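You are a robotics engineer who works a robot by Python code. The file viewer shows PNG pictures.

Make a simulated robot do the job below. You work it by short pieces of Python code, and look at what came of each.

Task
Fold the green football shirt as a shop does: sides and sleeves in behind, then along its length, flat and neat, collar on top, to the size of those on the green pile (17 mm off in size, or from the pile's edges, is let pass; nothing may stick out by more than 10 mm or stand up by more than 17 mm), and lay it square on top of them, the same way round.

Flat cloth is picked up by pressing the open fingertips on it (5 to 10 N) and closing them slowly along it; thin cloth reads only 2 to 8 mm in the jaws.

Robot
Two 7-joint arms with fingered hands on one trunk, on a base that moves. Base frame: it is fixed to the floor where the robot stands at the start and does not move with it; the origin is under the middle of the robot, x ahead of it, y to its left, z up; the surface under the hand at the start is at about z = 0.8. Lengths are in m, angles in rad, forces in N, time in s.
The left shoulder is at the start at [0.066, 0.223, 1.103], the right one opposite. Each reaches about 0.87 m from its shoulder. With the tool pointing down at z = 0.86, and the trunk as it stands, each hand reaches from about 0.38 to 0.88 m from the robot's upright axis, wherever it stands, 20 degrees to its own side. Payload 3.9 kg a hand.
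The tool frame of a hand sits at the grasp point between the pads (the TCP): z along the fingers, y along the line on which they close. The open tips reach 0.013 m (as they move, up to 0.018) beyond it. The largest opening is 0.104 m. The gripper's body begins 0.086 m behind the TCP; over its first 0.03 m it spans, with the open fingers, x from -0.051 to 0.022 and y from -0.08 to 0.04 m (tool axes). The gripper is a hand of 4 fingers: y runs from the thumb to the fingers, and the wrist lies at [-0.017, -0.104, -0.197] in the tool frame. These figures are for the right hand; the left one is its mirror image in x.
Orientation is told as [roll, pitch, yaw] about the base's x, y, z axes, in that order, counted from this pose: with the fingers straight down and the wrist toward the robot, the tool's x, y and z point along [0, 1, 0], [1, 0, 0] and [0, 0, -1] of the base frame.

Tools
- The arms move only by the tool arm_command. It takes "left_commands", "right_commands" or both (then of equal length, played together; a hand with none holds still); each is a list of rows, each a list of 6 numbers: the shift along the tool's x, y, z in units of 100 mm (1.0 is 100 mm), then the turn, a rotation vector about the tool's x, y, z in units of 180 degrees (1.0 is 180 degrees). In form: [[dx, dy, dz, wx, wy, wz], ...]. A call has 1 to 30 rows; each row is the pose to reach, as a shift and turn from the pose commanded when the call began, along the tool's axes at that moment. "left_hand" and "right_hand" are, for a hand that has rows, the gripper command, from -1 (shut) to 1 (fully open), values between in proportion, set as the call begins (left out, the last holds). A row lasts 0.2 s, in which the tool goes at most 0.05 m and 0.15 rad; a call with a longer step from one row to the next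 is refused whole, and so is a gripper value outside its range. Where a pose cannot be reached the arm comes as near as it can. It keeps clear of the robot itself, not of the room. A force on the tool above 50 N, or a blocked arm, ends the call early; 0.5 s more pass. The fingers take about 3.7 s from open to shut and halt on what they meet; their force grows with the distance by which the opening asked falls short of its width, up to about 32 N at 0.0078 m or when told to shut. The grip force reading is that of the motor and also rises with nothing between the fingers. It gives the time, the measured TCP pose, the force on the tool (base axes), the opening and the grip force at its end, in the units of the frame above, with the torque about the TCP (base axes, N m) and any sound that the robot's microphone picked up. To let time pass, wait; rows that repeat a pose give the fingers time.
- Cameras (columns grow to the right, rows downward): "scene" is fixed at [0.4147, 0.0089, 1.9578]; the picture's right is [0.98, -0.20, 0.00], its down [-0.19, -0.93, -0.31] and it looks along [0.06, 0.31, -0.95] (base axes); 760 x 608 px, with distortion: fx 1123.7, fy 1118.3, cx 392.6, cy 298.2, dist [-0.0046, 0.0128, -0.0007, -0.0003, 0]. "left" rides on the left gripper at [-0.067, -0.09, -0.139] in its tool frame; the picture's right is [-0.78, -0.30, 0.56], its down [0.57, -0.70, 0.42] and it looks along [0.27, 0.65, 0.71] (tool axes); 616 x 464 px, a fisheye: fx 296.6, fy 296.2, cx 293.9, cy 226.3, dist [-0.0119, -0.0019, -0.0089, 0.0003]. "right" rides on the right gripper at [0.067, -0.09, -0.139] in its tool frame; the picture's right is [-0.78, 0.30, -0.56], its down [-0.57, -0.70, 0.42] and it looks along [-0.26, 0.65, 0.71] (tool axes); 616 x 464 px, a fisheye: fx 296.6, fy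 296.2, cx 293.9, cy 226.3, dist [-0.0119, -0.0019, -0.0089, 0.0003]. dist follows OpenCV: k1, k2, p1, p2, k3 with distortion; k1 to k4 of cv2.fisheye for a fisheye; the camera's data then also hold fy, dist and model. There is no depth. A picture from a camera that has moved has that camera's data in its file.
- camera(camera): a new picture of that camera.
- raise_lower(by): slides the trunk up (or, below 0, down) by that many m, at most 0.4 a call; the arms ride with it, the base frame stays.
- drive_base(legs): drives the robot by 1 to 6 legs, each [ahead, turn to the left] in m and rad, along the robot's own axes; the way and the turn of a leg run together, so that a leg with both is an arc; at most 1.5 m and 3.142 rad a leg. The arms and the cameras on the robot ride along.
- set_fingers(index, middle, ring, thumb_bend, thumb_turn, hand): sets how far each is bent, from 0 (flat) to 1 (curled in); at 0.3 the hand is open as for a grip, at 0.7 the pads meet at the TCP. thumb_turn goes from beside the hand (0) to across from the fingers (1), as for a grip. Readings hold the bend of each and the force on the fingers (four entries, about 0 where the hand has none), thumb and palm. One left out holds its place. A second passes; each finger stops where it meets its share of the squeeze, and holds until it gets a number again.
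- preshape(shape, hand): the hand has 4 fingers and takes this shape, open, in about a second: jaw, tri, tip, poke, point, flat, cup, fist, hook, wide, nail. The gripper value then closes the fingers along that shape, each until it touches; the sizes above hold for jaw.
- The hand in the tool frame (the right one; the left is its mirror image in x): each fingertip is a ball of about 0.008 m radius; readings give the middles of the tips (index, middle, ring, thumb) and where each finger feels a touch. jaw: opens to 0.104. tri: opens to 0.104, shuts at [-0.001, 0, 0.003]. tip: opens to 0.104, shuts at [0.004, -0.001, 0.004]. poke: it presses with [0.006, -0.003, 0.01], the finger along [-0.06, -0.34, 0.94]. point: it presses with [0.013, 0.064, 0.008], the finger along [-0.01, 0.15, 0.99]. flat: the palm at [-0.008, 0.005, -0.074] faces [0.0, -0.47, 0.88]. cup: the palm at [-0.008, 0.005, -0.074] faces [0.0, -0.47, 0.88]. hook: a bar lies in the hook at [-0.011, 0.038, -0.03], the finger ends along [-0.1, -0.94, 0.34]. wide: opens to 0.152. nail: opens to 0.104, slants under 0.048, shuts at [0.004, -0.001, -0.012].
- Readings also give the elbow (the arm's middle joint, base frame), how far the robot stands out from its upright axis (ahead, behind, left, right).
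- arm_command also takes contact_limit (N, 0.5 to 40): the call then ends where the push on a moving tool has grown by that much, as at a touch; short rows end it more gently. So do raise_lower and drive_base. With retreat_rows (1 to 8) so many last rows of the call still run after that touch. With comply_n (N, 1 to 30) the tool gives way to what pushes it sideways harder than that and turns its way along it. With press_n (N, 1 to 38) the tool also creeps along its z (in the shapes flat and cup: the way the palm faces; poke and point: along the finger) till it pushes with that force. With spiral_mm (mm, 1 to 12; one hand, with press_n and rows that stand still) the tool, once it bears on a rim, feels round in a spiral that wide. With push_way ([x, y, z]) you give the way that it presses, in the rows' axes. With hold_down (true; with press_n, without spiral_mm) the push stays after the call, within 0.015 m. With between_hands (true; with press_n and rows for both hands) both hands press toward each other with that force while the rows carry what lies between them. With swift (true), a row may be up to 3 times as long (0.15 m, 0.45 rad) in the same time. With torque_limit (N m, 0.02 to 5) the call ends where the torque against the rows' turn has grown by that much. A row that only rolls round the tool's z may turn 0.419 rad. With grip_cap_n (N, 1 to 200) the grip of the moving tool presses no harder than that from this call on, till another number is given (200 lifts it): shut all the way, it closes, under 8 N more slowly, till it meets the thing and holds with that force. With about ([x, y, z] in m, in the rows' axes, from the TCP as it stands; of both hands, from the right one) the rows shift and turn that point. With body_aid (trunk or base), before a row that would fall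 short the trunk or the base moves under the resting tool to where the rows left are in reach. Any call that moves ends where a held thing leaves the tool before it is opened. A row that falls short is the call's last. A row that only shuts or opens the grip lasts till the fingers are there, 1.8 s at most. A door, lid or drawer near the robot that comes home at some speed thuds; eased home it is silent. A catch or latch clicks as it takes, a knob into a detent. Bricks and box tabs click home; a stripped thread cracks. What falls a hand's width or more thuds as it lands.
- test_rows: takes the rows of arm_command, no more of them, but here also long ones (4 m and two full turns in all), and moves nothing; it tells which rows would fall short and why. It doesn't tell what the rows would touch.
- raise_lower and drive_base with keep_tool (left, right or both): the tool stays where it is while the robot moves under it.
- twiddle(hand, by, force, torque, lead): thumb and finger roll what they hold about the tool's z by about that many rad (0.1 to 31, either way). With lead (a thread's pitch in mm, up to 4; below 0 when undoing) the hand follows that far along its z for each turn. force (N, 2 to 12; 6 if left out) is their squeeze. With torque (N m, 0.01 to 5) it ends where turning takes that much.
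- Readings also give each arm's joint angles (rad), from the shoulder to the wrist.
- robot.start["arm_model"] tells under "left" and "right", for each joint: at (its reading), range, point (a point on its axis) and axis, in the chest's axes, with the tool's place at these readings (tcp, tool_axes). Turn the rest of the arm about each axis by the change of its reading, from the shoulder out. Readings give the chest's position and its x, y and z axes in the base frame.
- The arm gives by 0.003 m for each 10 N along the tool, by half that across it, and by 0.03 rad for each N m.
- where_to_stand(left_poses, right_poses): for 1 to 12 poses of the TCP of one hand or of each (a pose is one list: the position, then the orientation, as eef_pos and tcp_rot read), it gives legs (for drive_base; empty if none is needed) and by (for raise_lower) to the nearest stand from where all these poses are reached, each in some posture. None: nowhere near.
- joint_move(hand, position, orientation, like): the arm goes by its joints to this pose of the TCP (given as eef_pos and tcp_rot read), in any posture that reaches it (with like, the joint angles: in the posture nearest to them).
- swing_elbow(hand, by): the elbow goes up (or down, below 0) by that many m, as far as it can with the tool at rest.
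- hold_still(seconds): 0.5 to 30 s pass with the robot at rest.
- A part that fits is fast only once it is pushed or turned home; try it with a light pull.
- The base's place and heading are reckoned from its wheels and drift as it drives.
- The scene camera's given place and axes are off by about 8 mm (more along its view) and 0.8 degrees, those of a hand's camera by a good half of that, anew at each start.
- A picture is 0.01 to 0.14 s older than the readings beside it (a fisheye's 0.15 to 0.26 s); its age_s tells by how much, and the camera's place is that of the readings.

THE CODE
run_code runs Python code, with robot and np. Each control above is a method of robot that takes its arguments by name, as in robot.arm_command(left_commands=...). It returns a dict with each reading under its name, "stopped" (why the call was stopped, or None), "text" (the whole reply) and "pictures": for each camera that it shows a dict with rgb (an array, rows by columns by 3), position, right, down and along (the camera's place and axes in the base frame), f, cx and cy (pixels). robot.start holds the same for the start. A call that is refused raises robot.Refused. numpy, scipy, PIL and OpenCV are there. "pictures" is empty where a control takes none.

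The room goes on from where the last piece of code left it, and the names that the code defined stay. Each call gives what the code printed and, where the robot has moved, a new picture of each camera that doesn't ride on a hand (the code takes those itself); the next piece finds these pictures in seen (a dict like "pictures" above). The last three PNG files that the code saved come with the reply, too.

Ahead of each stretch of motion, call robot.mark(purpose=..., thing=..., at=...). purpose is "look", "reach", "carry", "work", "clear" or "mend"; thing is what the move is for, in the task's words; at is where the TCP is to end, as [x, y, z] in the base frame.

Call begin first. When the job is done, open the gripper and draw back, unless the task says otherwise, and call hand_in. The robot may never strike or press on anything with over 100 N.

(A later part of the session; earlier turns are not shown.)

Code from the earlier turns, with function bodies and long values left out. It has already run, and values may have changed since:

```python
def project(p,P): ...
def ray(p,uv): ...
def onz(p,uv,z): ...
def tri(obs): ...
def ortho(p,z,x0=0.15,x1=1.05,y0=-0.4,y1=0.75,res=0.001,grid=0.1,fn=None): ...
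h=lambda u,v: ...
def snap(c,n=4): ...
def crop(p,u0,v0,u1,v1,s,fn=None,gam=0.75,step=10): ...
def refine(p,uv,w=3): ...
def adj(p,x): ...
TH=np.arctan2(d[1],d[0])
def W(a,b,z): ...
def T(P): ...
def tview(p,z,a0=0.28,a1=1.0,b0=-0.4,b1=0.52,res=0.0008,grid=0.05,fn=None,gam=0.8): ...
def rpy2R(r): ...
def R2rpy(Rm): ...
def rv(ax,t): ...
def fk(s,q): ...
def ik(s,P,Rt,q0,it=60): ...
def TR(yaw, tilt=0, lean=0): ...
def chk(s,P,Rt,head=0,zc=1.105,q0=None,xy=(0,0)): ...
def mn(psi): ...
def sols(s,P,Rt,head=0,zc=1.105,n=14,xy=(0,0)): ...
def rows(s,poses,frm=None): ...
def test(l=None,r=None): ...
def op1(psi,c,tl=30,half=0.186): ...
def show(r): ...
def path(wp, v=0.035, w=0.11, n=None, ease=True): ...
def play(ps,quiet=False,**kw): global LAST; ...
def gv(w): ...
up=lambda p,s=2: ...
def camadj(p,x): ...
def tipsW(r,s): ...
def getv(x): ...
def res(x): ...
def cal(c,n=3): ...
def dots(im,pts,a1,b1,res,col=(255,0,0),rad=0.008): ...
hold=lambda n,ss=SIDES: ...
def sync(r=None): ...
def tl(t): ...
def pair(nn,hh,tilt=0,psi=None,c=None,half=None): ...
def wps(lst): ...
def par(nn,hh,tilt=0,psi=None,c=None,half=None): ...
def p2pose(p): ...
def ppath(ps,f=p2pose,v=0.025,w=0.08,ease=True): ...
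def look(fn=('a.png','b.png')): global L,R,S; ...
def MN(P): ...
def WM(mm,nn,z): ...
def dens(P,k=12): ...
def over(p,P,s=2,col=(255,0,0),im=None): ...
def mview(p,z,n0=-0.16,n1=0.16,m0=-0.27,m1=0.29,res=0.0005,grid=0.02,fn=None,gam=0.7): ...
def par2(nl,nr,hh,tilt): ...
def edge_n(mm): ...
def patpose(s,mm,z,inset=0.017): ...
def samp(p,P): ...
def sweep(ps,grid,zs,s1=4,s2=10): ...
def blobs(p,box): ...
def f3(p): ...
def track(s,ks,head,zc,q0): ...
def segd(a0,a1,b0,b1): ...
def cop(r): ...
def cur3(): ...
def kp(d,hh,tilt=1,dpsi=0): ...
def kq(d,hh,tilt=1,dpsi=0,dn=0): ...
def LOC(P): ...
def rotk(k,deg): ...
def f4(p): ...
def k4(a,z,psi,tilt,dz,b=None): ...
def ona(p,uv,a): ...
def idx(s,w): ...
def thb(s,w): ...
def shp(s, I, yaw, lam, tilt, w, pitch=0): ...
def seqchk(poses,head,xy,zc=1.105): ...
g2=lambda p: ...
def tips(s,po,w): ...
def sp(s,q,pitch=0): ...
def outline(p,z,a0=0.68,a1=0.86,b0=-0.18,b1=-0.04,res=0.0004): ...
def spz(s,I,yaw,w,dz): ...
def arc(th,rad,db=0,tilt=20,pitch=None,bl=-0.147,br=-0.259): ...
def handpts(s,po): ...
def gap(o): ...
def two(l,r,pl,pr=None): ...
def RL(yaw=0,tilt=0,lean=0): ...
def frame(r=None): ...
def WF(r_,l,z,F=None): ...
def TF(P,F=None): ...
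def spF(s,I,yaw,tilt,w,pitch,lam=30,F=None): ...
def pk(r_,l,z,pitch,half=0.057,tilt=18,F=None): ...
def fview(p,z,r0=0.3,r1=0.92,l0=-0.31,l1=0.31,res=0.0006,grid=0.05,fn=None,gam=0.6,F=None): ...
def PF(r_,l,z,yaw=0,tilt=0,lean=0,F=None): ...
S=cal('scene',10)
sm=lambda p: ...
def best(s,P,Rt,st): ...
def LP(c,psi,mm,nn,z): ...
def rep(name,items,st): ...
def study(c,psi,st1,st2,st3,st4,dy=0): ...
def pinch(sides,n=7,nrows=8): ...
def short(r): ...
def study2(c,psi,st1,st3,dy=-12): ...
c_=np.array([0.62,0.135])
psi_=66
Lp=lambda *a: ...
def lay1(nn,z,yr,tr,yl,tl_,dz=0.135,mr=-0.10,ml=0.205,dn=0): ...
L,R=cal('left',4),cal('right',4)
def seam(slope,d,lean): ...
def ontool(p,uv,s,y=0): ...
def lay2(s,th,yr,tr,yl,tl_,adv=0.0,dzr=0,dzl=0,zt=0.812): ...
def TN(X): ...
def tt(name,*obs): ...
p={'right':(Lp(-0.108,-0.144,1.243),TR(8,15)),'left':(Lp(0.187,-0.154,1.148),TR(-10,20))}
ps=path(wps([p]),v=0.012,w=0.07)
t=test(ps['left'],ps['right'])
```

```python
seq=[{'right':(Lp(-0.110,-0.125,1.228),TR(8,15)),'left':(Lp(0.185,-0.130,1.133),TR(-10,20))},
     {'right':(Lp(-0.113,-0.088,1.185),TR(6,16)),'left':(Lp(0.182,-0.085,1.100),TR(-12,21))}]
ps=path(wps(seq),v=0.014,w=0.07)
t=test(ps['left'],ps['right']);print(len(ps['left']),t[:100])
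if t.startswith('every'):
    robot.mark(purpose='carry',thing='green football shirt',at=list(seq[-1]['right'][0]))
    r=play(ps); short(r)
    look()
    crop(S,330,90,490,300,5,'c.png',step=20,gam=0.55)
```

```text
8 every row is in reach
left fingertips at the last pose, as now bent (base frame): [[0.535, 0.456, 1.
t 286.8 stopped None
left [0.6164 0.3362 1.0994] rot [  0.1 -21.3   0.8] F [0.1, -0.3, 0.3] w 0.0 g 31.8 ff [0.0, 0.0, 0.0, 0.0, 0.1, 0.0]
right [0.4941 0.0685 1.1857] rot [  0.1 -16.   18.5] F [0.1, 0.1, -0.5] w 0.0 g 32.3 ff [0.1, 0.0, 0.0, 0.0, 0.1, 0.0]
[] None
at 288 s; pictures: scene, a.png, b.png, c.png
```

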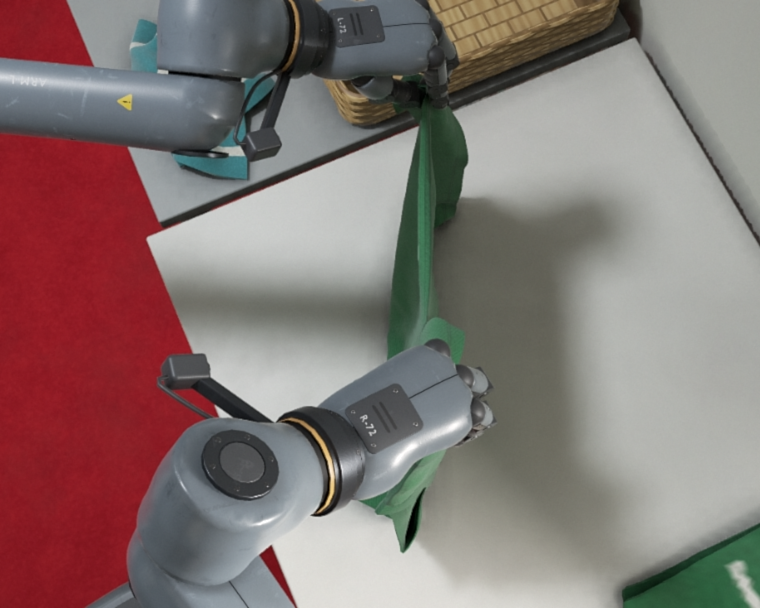

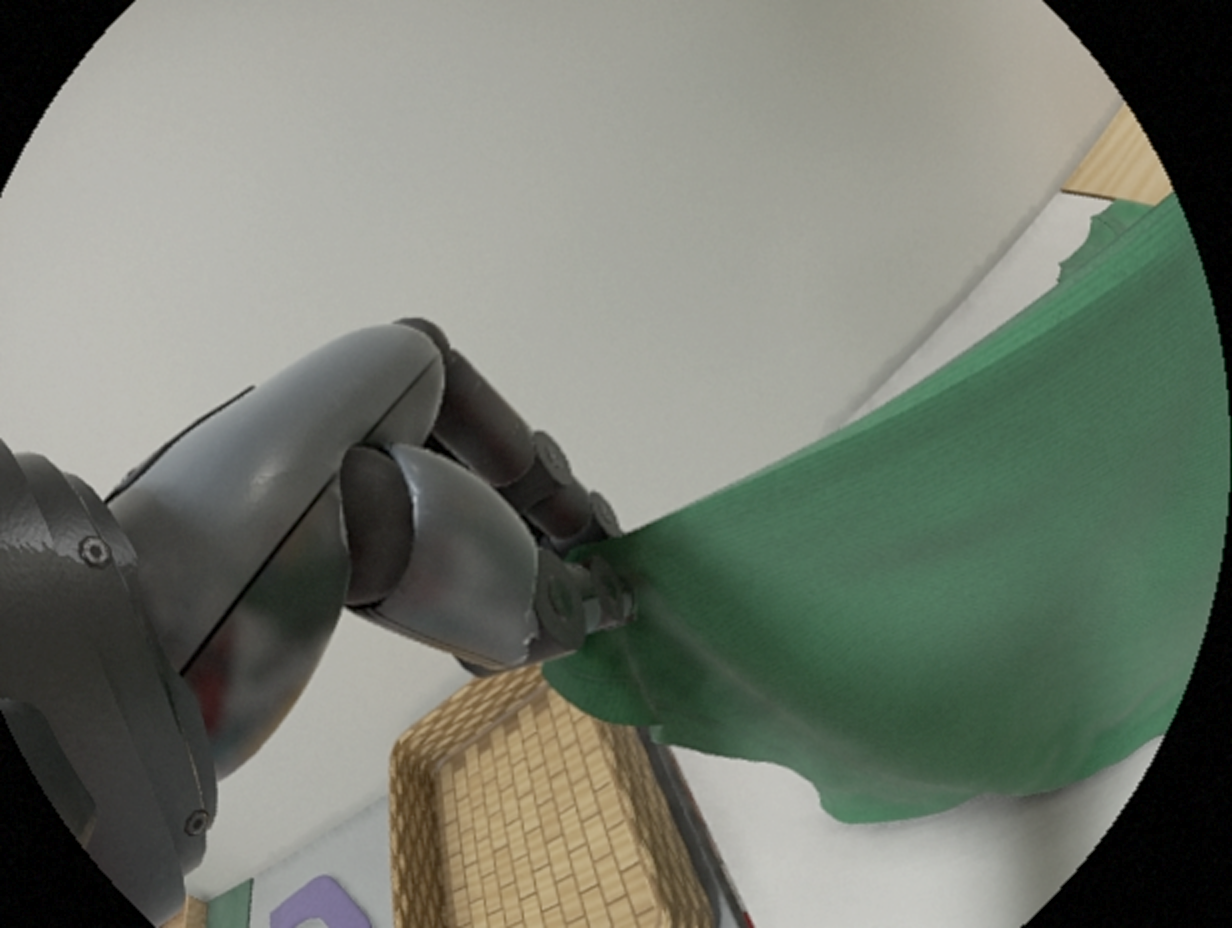

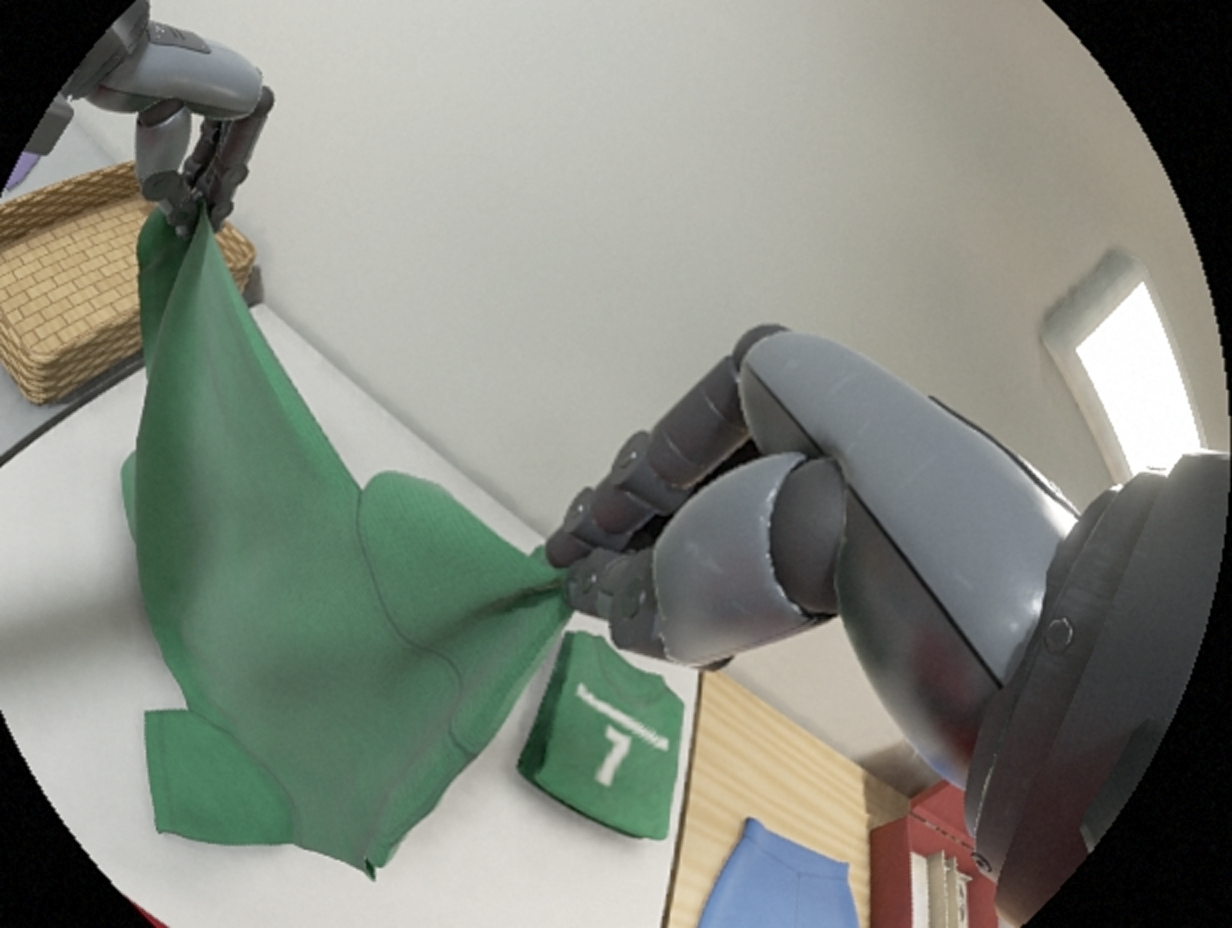

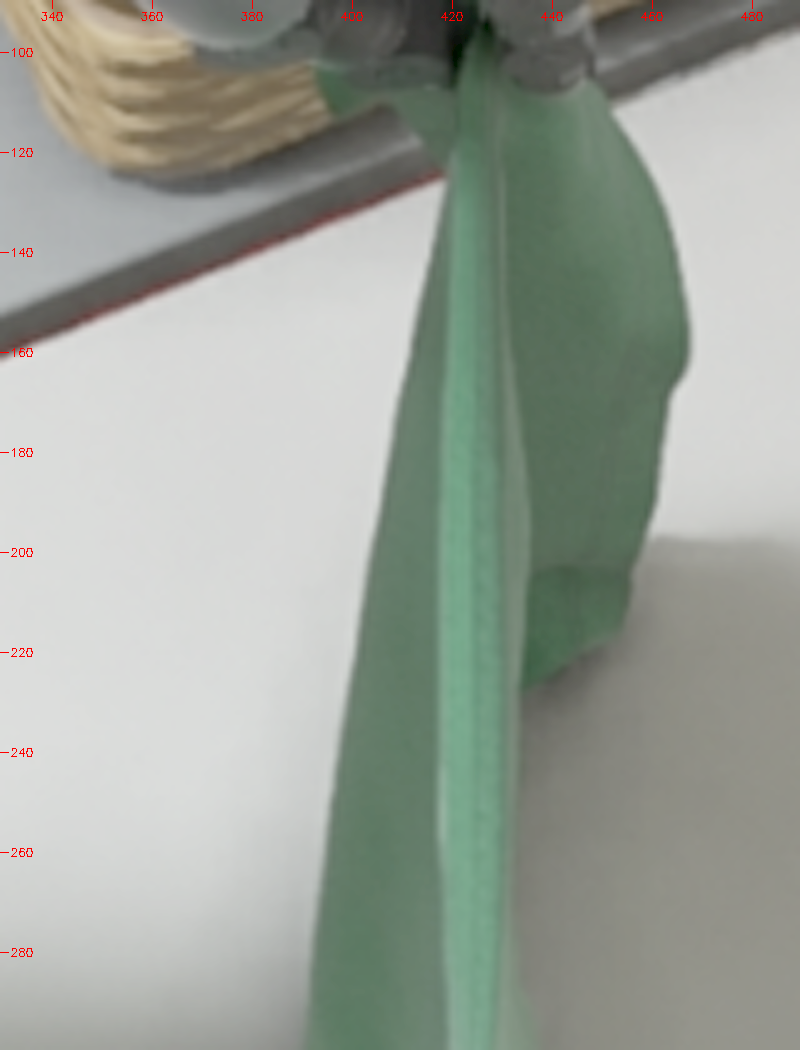

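```python
for uv in [(820,797),(835,820),(850,824),(900,817),(960,802),(1000,793),(1050,790),(1100,767),(1160,738),(790,768),(720,752)]:
    print('L',uv,TN(onz(L,np.array(h(*uv)),0.808)),TN(onz(L,np.array(h(*uv)),0.83)))
for uv in [(133,452),(122,467),(125,505),(137,540),(150,620),(187,708),(145,711),(157,830),(293,843)]:
    print('R',uv,TN(onz(R,np.array(h(*uv)),0.808)),TN(onz(R,np.array(h(*uv)),0.83)))
for uv in [(453,216),(435,227),(455,203)]: print('S',uv,TN(onz(S,np.array(uv,float),0.808)),TN(onz(S,np.array(uv,float),0.83)))
crop(L,330,330,560,430,5,'d.png',step=20,gam=0.6);crop(R,40,190,130,330,7,'c.png',step=20,gam=0.6)
```

```text
L (820, 797) [-0.07   0.219  0.808] [-0.077  0.212  0.83 ]
L (835, 820) [-0.09   0.21   0.808] [-0.096  0.203  0.83 ]
L (850, 824) [-0.096  0.2    0.808] [-0.102  0.194  0.83 ]
L (900, 817) [-0.101  0.166  0.808] [-0.107  0.161  0.83 ]
L (960, 802) [-0.105  0.126  0.808] [-0.11   0.124  0.83 ]
L (1000, 793) [-0.11   0.099  0.808] [-0.115  0.099  0.83 ]
L (1050, 790) [-0.122  0.068  0.808] [-0.126  0.069  0.83 ]
L (1100, 767) [-0.124  0.033  0.808] [-0.128  0.036  0.83 ]
L (1160, 738) [-0.128 -0.012  0.808] [-0.132 -0.006  0.83 ]
L (790, 768) [-0.041  0.24   0.808] [-0.05   0.231  0.83 ]
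L (720, 752) [-0.011  0.297  0.808] [-0.022  0.285  0.83 ]
R (133, 452) [-0.074  0.227  0.808] [-0.081  0.212  0.83 ]
R (122, 467) [-0.091  0.214  0.808] [-0.097  0.199  0.83 ]
R (125, 505) [-0.101  0.173  0.808] [-0.107  0.16   0.83 ]
R (137, 540) [-0.102  0.136  0.808] [-0.108  0.125  0.83 ]
R (150, 620) [-0.122  0.063  0.808] [-0.127  0.055  0.83 ]
R (187, 708) [-0.128 -0.016  0.808] [-0.133 -0.02   0.83 ]
R (145, 711) [-0.164 -0.004  0.808] [-0.166 -0.009  0.83 ]
R (157, 830) [-0.209 -0.087  0.808] [-0.21  -0.088  0.83 ]
R (293, 843) [-0.116 -0.147  0.808] [-0.121 -0.146  0.83 ]
S (453, 216) [-0.055  0.186  0.808] [-0.056  0.177  0.83 ]
S (435, 227) [-0.075  0.173  0.808] [-0.076  0.165  0.83 ]
S (455, 203) [-0.053  0.202  0.808] [-0.054  0.193  0.83 ]
at 288 s; pictures: d.png, c.png
```

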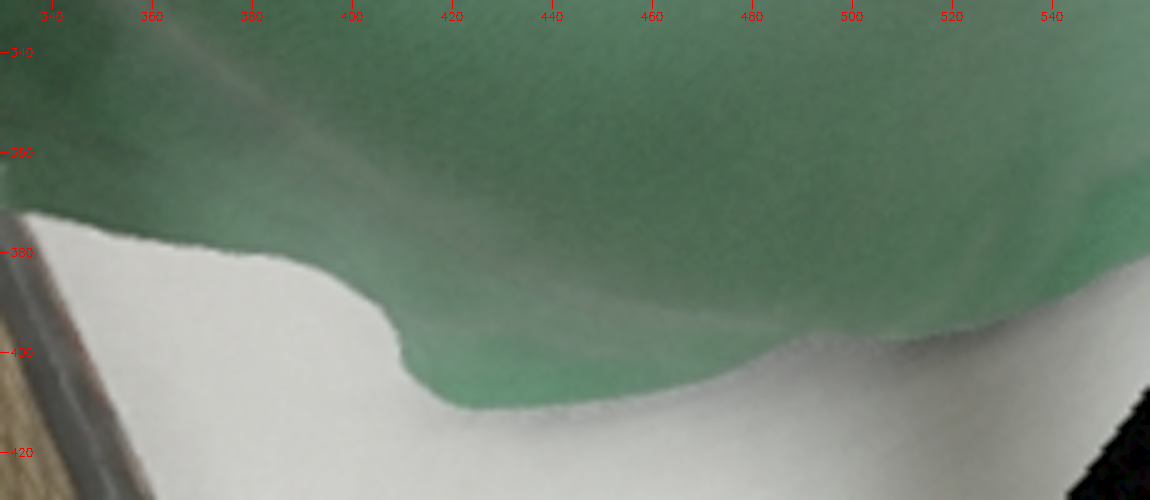

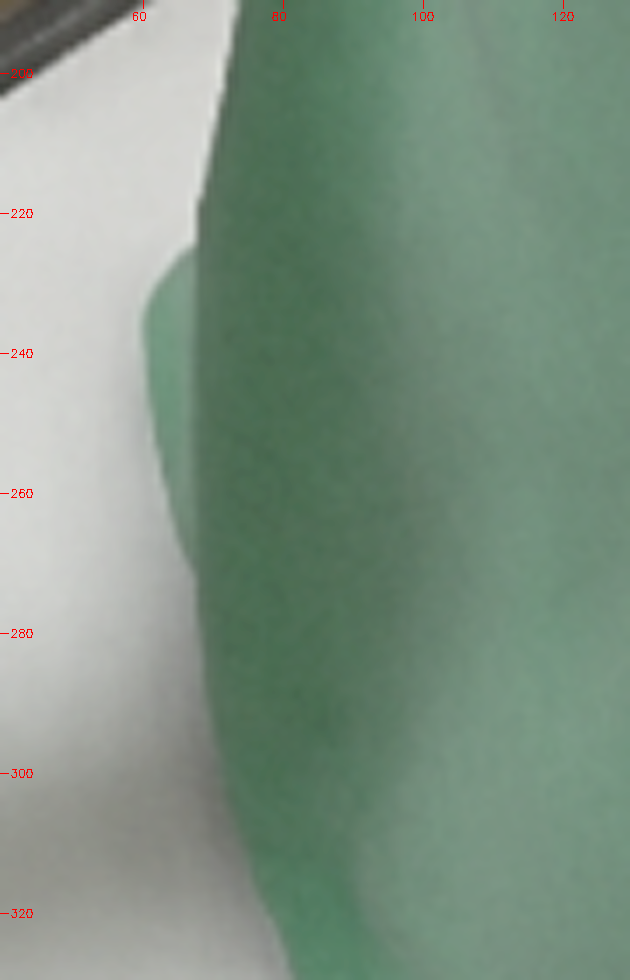

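```python
seq=[{'right':(Lp(-0.120,-0.055,1.135),TR(3,17)),'left':(Lp(0.178,-0.052,1.068),TR(-14,22))},
     {'right':(Lp(-0.122,-0.005,1.082),TR(0,18)),'left':(Lp(0.176,-0.018,1.035),TR(-16,23))}]
print([np.linalg.norm(p['right'][0]-p['left'][0]) for p in seq])
ps=path(wps(seq),v=0.016,w=0.07)
t=test(ps['left'],ps['right']);print(len(ps['left']),t[:200])
if t.startswith('every'):
    robot.mark(purpose='carry',thing='green football shirt',at=list(seq[-1]['right'][0]))
    r=play(ps); short(r)
    look()
```

```text
[np.float64(0.30545376082150305), np.float64(0.3019635739621585)]
11 every row is in reach
left fingertips at the last pose, as now bent (base frame): [[0.599, 0.436, 1.032], [0.595, 0.455, 1.031], [0.595, 0.473, 1.034], [0.586, 0.443, 1.029]]
right fingertips at the l
t 290.2 stopped None
left [0.6753 0.305  1.0349] rot [  0.2 -23.1  -3.3] F [0.4, -0.4, 0.6] w 0.0 g 32.4 ff [0.1, 0.0, 0.0, 0.0, 0.0, 0.1]
right [0.5663 0.0269 1.0822] rot [ -0.1 -17.8  12.5] F [0.0, 0.0, -0.2] w 0.0 g 31.9 ff [0.0, 0.1, 0.0, 0.0, 0.0, 0.0]
[] None
at 291 s; pictures: scene, a.png, b.png
```

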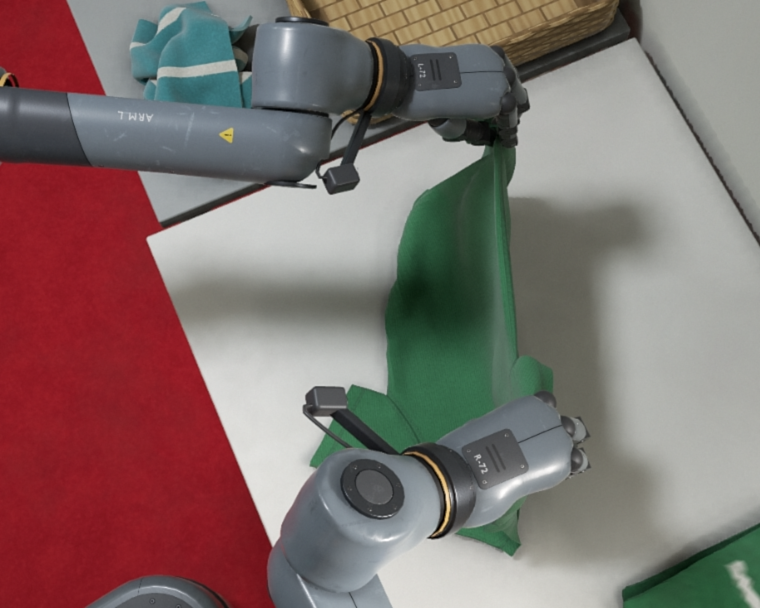

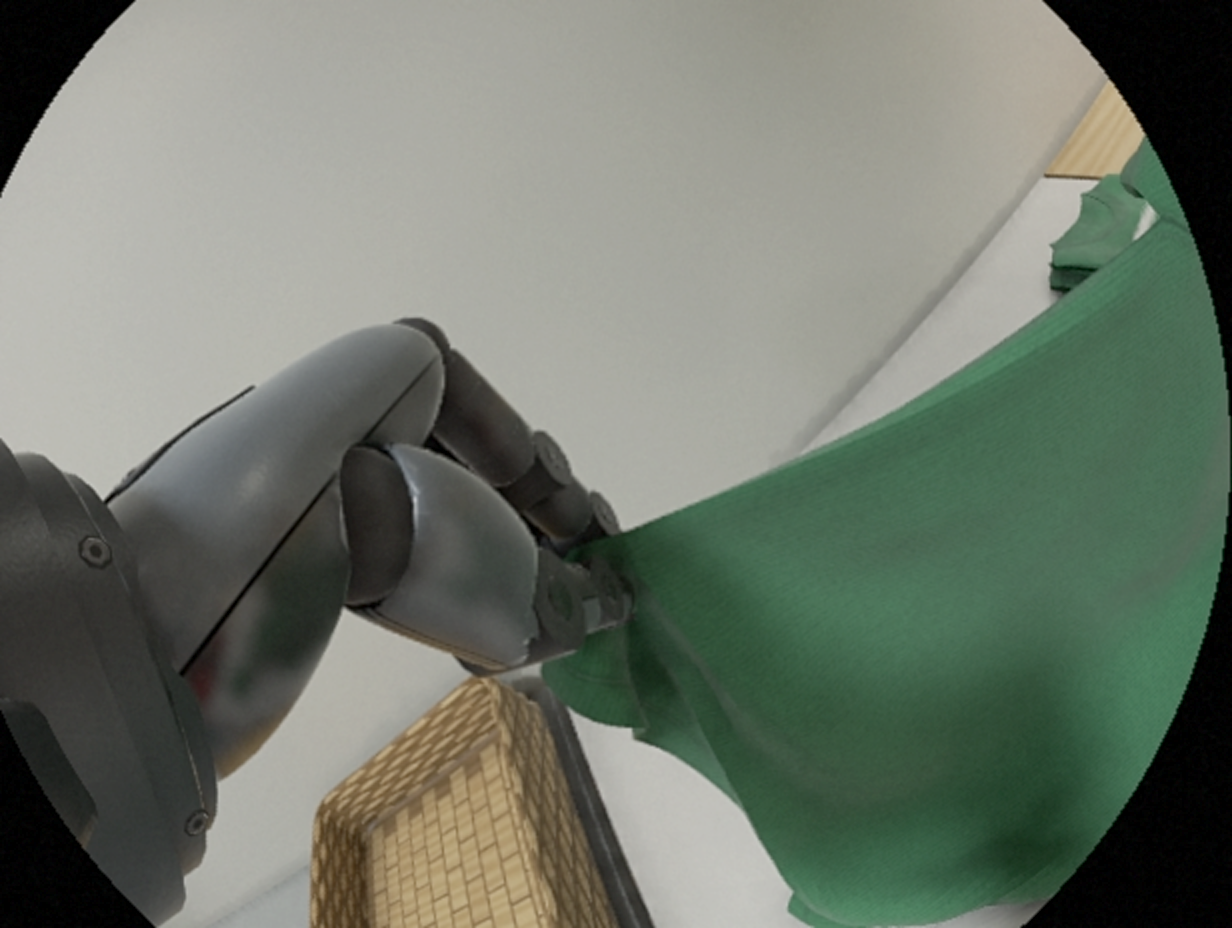

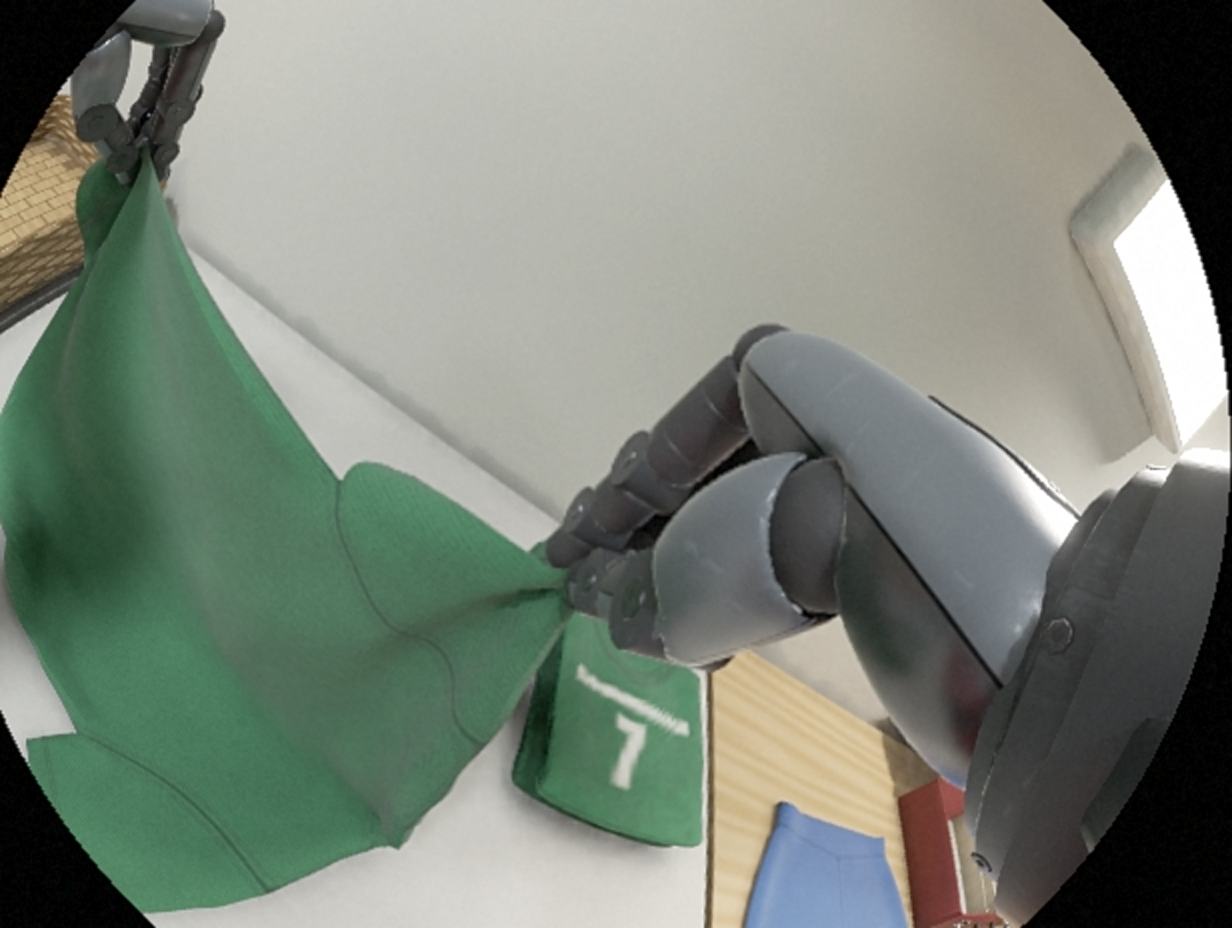

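```python
def NF(c=None,psi=None):
    c=c_ if c is None else c; psi=psi_ if psi is None else psi
    P=W(c[0],c[1],0); return (P[0],P[1],TH+np.radians(psi-90))
def nview(p,z=0.808,n0=-0.28,n1=0.24,m0=-0.28,m1=0.32,res=0.0005,fn='c.png',gam=0.6,grid=0.05):
    return fview(p,z,n0,n1,m0,m1,res,grid,fn,gam,F=NF())
print(TF(Lp(0.1,0.05,0.8),NF()))
nview(S);nview(R,fn='d.png');crop(L,330,380,560,464,5,'e.png',step=20,gam=0.6)
```

```text
[0.05 0.1  0.8 ]
at 291 s; pictures: c.png, d.png, e.png
```

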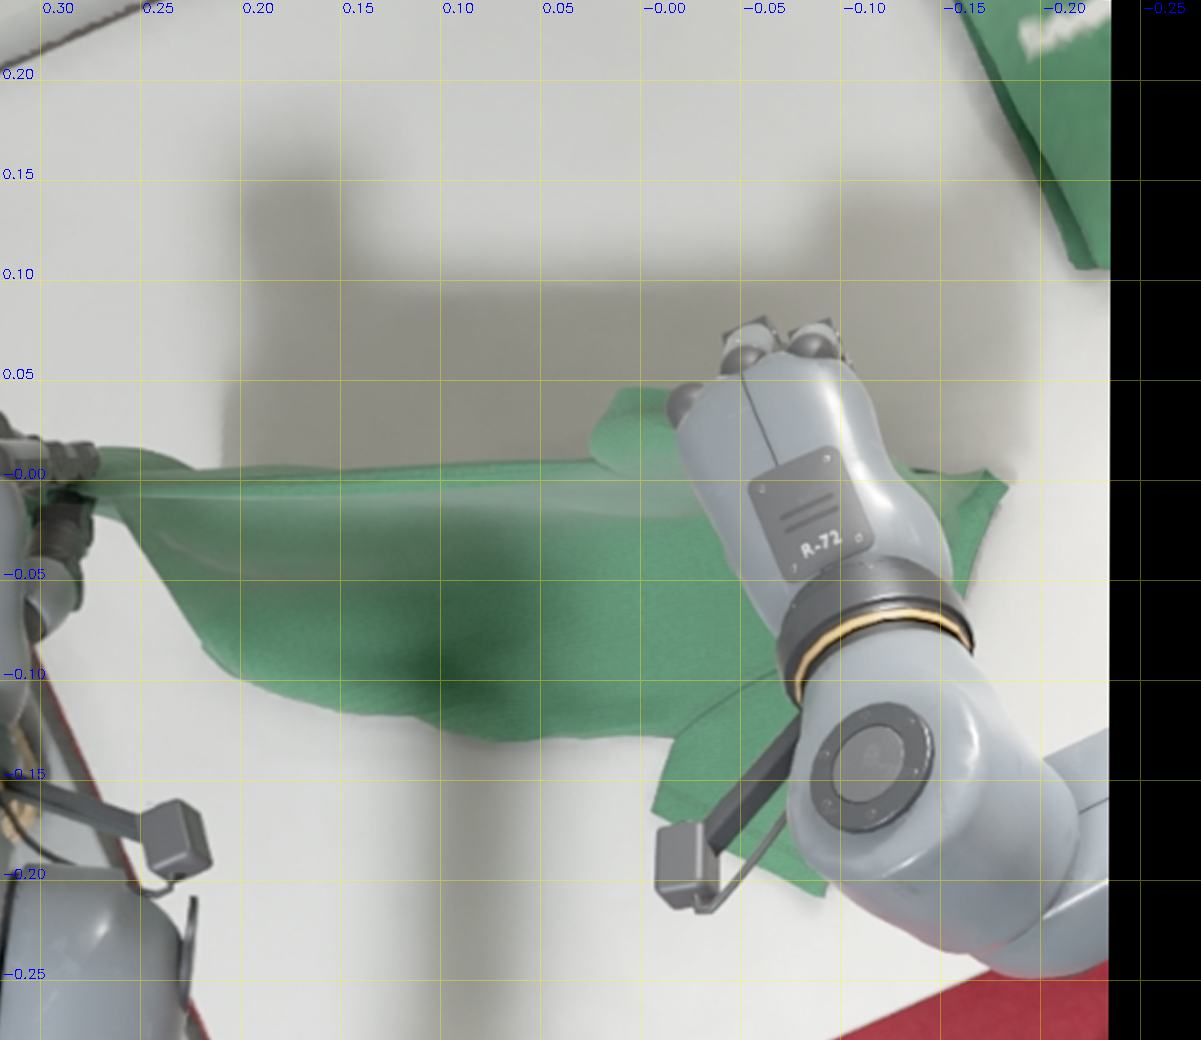

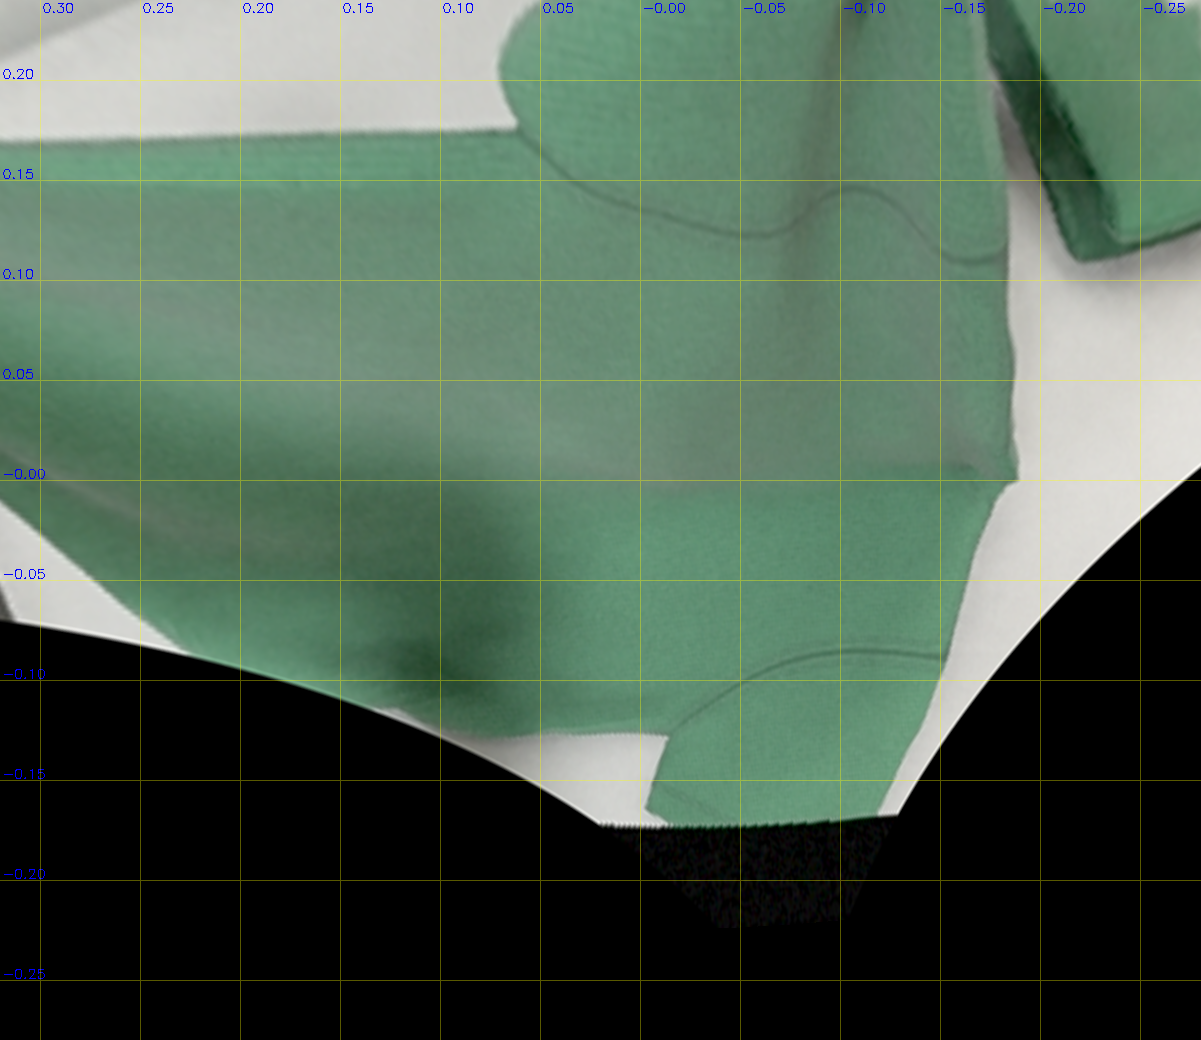

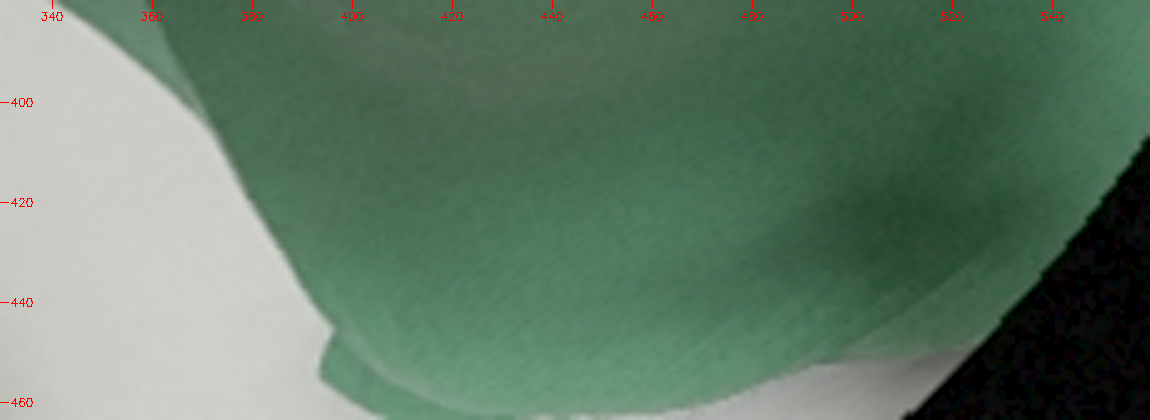

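```python
GR=np.array([0.234,-0.104]);GL=np.array([0.14,0.182])
seq=[lay2(-0.10,1,4,16,-16,21,adv=0.025),
     lay2(-0.17,-6,10,14,-16,20,adv=0.005),
     lay2(-0.228,-11,15,12,-16,20,adv=-0.005)]
for p in seq: print(TN(p['right'][0]),TN(p['left'][0]),T(p['right'][0]).round(3),T(p['left'][0]).round(3),np.linalg.norm(p['right'][0]-p['left'][0]).round(3))
ps=path(wps(seq),v=0.024)
t=test(ps['left'],ps['right']);print(len(ps['left']),t[:200])
if t.startswith('every'):
    robot.mark(purpose='mend',thing='green football shirt',at=list(seq[-1]['right'][0]))
    r=play(ps); short(r)
    look()
```

```text
[-0.073 -0.109  1.144] [-0.078  0.178  1.055] [0.509 0.065 1.144] [0.621 0.33  1.055] 0.301
[-0.172 -0.061  1.226] [-0.144  0.212  1.102] [0.438 0.149 1.226] [0.575 0.387 1.102] 0.301
[-0.24  -0.012  1.29 ] [-0.19   0.246  1.143] [0.396 0.222 1.29 ] [0.547 0.437 1.143] 0.301
18 every row is in reach
left fingertips at the last pose, as now bent (base frame): [[0.445, 0.539, 1.14], [0.44, 0.557, 1.139], [0.441, 0.575, 1.142], [0.432, 0.546, 1.137]]
right fingertips at the las
t 294.6 stopped None
left [0.547  0.4377 1.1419] rot [  0.1 -19.9  -3.4] F [0.2, -0.4, 0.0] w 0.0 g 31.9 ff [0.0, 0.0, 0.0, 0.0, 0.1, 0.0]
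right [0.3964 0.2232 1.2901] rot [ -0.1 -12.2  27.5] F [0.2, -0.1, -0.7] w 0.0 g 31.8 ff [0.1, 0.0, 0.1, 0.0, 0.1, 0.0]
[] None
at 297 s; pictures: scene, a.png, b.png
```

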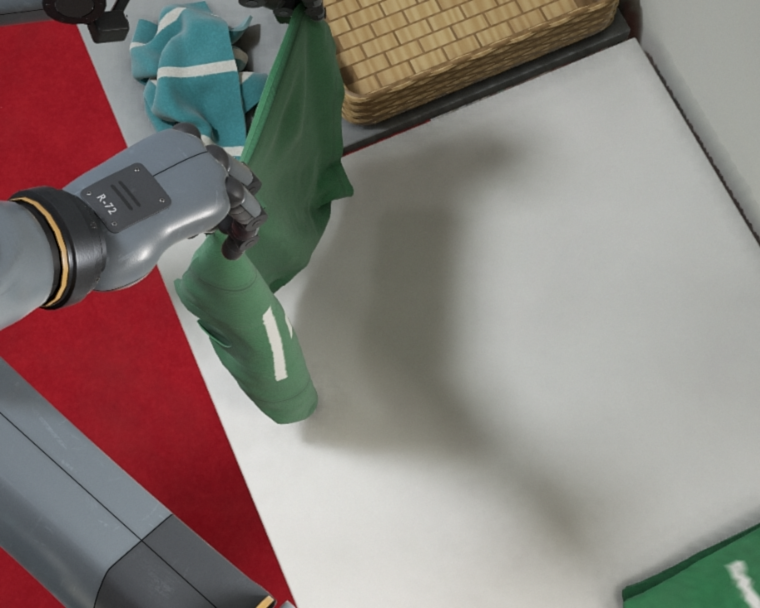

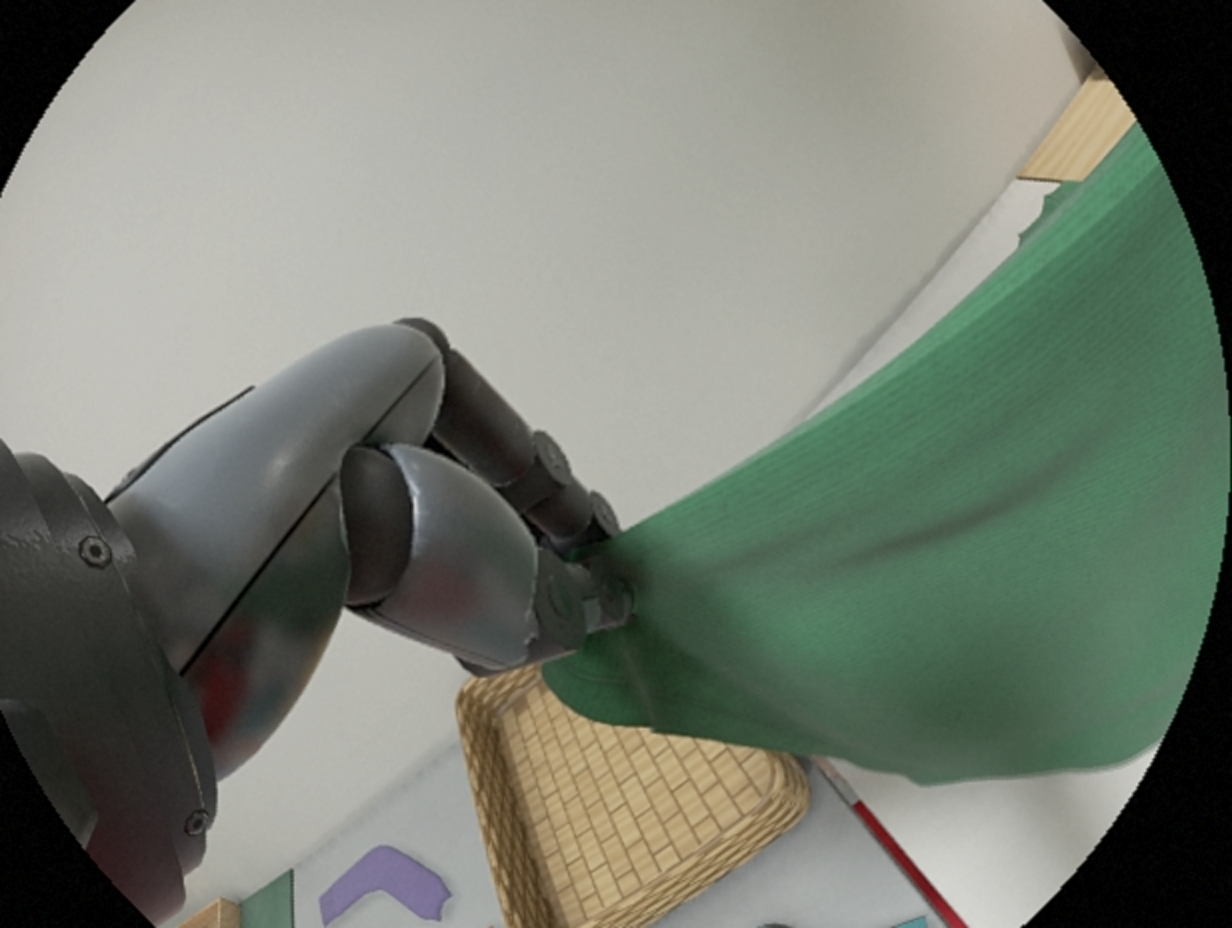

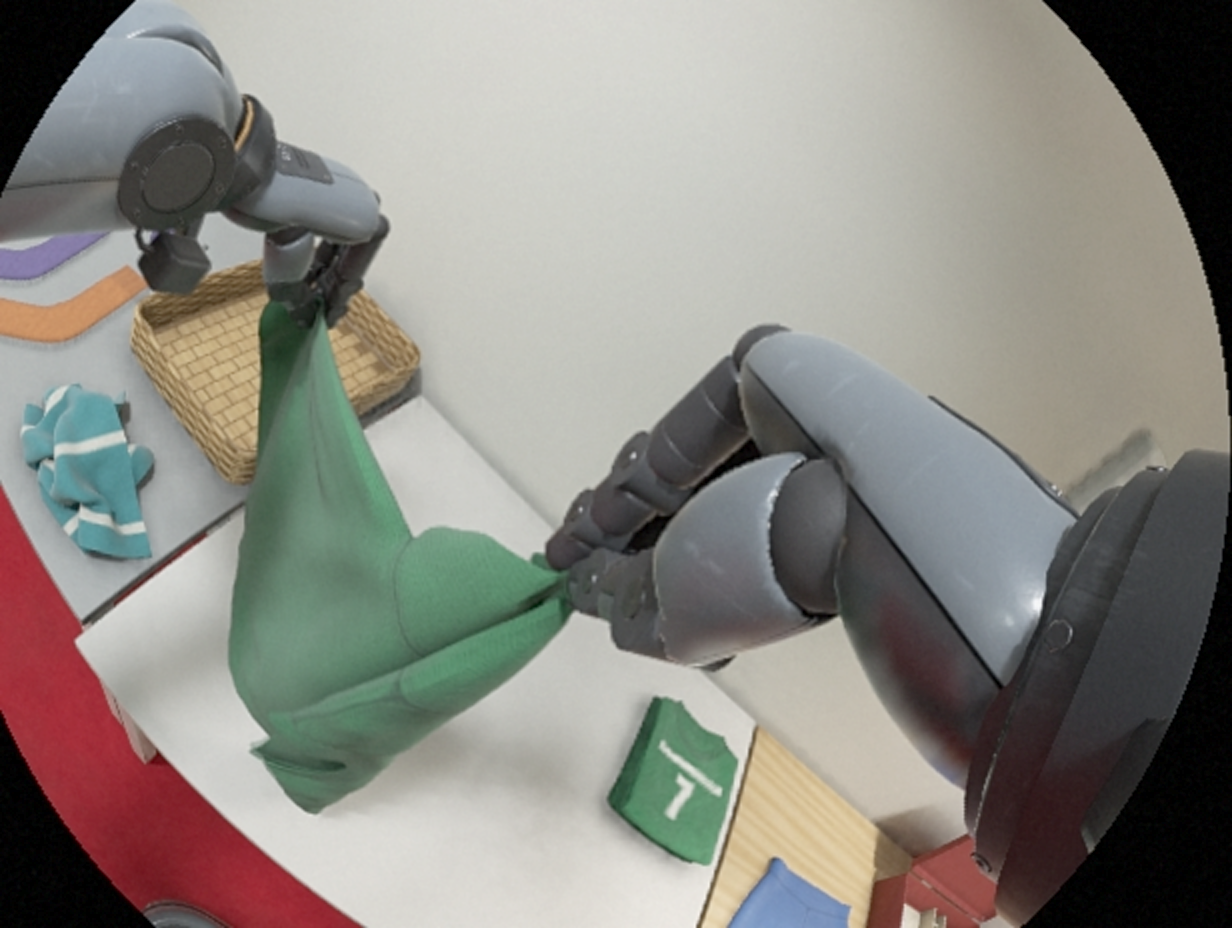

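```python
crop(S,160,100,400,450,3.5,'c.png',step=20,gam=0.6);crop(R,100,280,270,420,6,'d.png',step=20,gam=0.6);crop(L,380,320,600,420,5,'e.png',step=20,gam=0.6)
for uv in [(353,197),(332,202),(310,255),(275,292),(317,405),(283,423)]: print('S',uv,[TN(onz(S,np.array(uv,float),z)) for z in (0.808,0.84,0.87)])
for uv in [(910,775),(925,785),(1000,779),(1100,768),(1155,745),(820,755)]:
    print('L',uv,[TN(onz(L,np.array(h(*uv)),z)) for z in (0.808,0.84,0.87)])
```

```text
S (353, 197) [array([-0.166,  0.21 ,  0.808]), array([-0.165,  0.196,  0.84 ]), array([-0.163,  0.183,  0.87 ])]
S (332, 202) [array([-0.19 ,  0.204,  0.808]), array([-0.187,  0.19 ,  0.84 ]), array([-0.185,  0.178,  0.87 ])]
S (310, 255) [array([-0.213,  0.141,  0.808]), array([-0.21 ,  0.129,  0.84 ]), array([-0.207,  0.118,  0.87 ])]
S (275, 292) [array([-0.25 ,  0.098,  0.808]), array([-0.246,  0.087,  0.84 ]), array([-0.243,  0.077,  0.87 ])]
S (317, 405) [array([-0.202, -0.028,  0.808]), array([-0.199, -0.035,  0.84 ]), array([-0.197, -0.042,  0.87 ])]
S (283, 423) [array([-0.237, -0.047,  0.808]), array([-0.234, -0.054,  0.84 ]), array([-0.23, -0.06,  0.87])]
L (910, 775) [array([-0.175,  0.224,  0.808]), array([-0.185,  0.22 ,  0.84 ]), array([-0.194,  0.215,  0.87 ])]
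L (925, 785) [array([-0.188,  0.215,  0.808]), array([-0.196,  0.211,  0.84 ]), array([-0.205,  0.208,  0.87 ])]
L (1000, 779) [array([-0.209,  0.163,  0.808]), array([-0.216,  0.163,  0.84 ]), array([-0.223,  0.163,  0.87 ])]
L (1100, 768) [array([-0.24 ,  0.093,  0.808]), array([-0.245,  0.098,  0.84 ]), array([-0.25 ,  0.103,  0.87 ])]
L (1155, 745) [array([-0.25 ,  0.049,  0.808]), array([-0.255,  0.057,  0.84 ]), array([-0.259,  0.065,  0.87 ])]
L (820, 755) [array([-0.13 ,  0.288,  0.808]), array([-0.143,  0.279,  0.84 ]), array([-0.156,  0.27 ,  0.87 ])]
at 297 s; pictures: c.png, d.png, e.png
```

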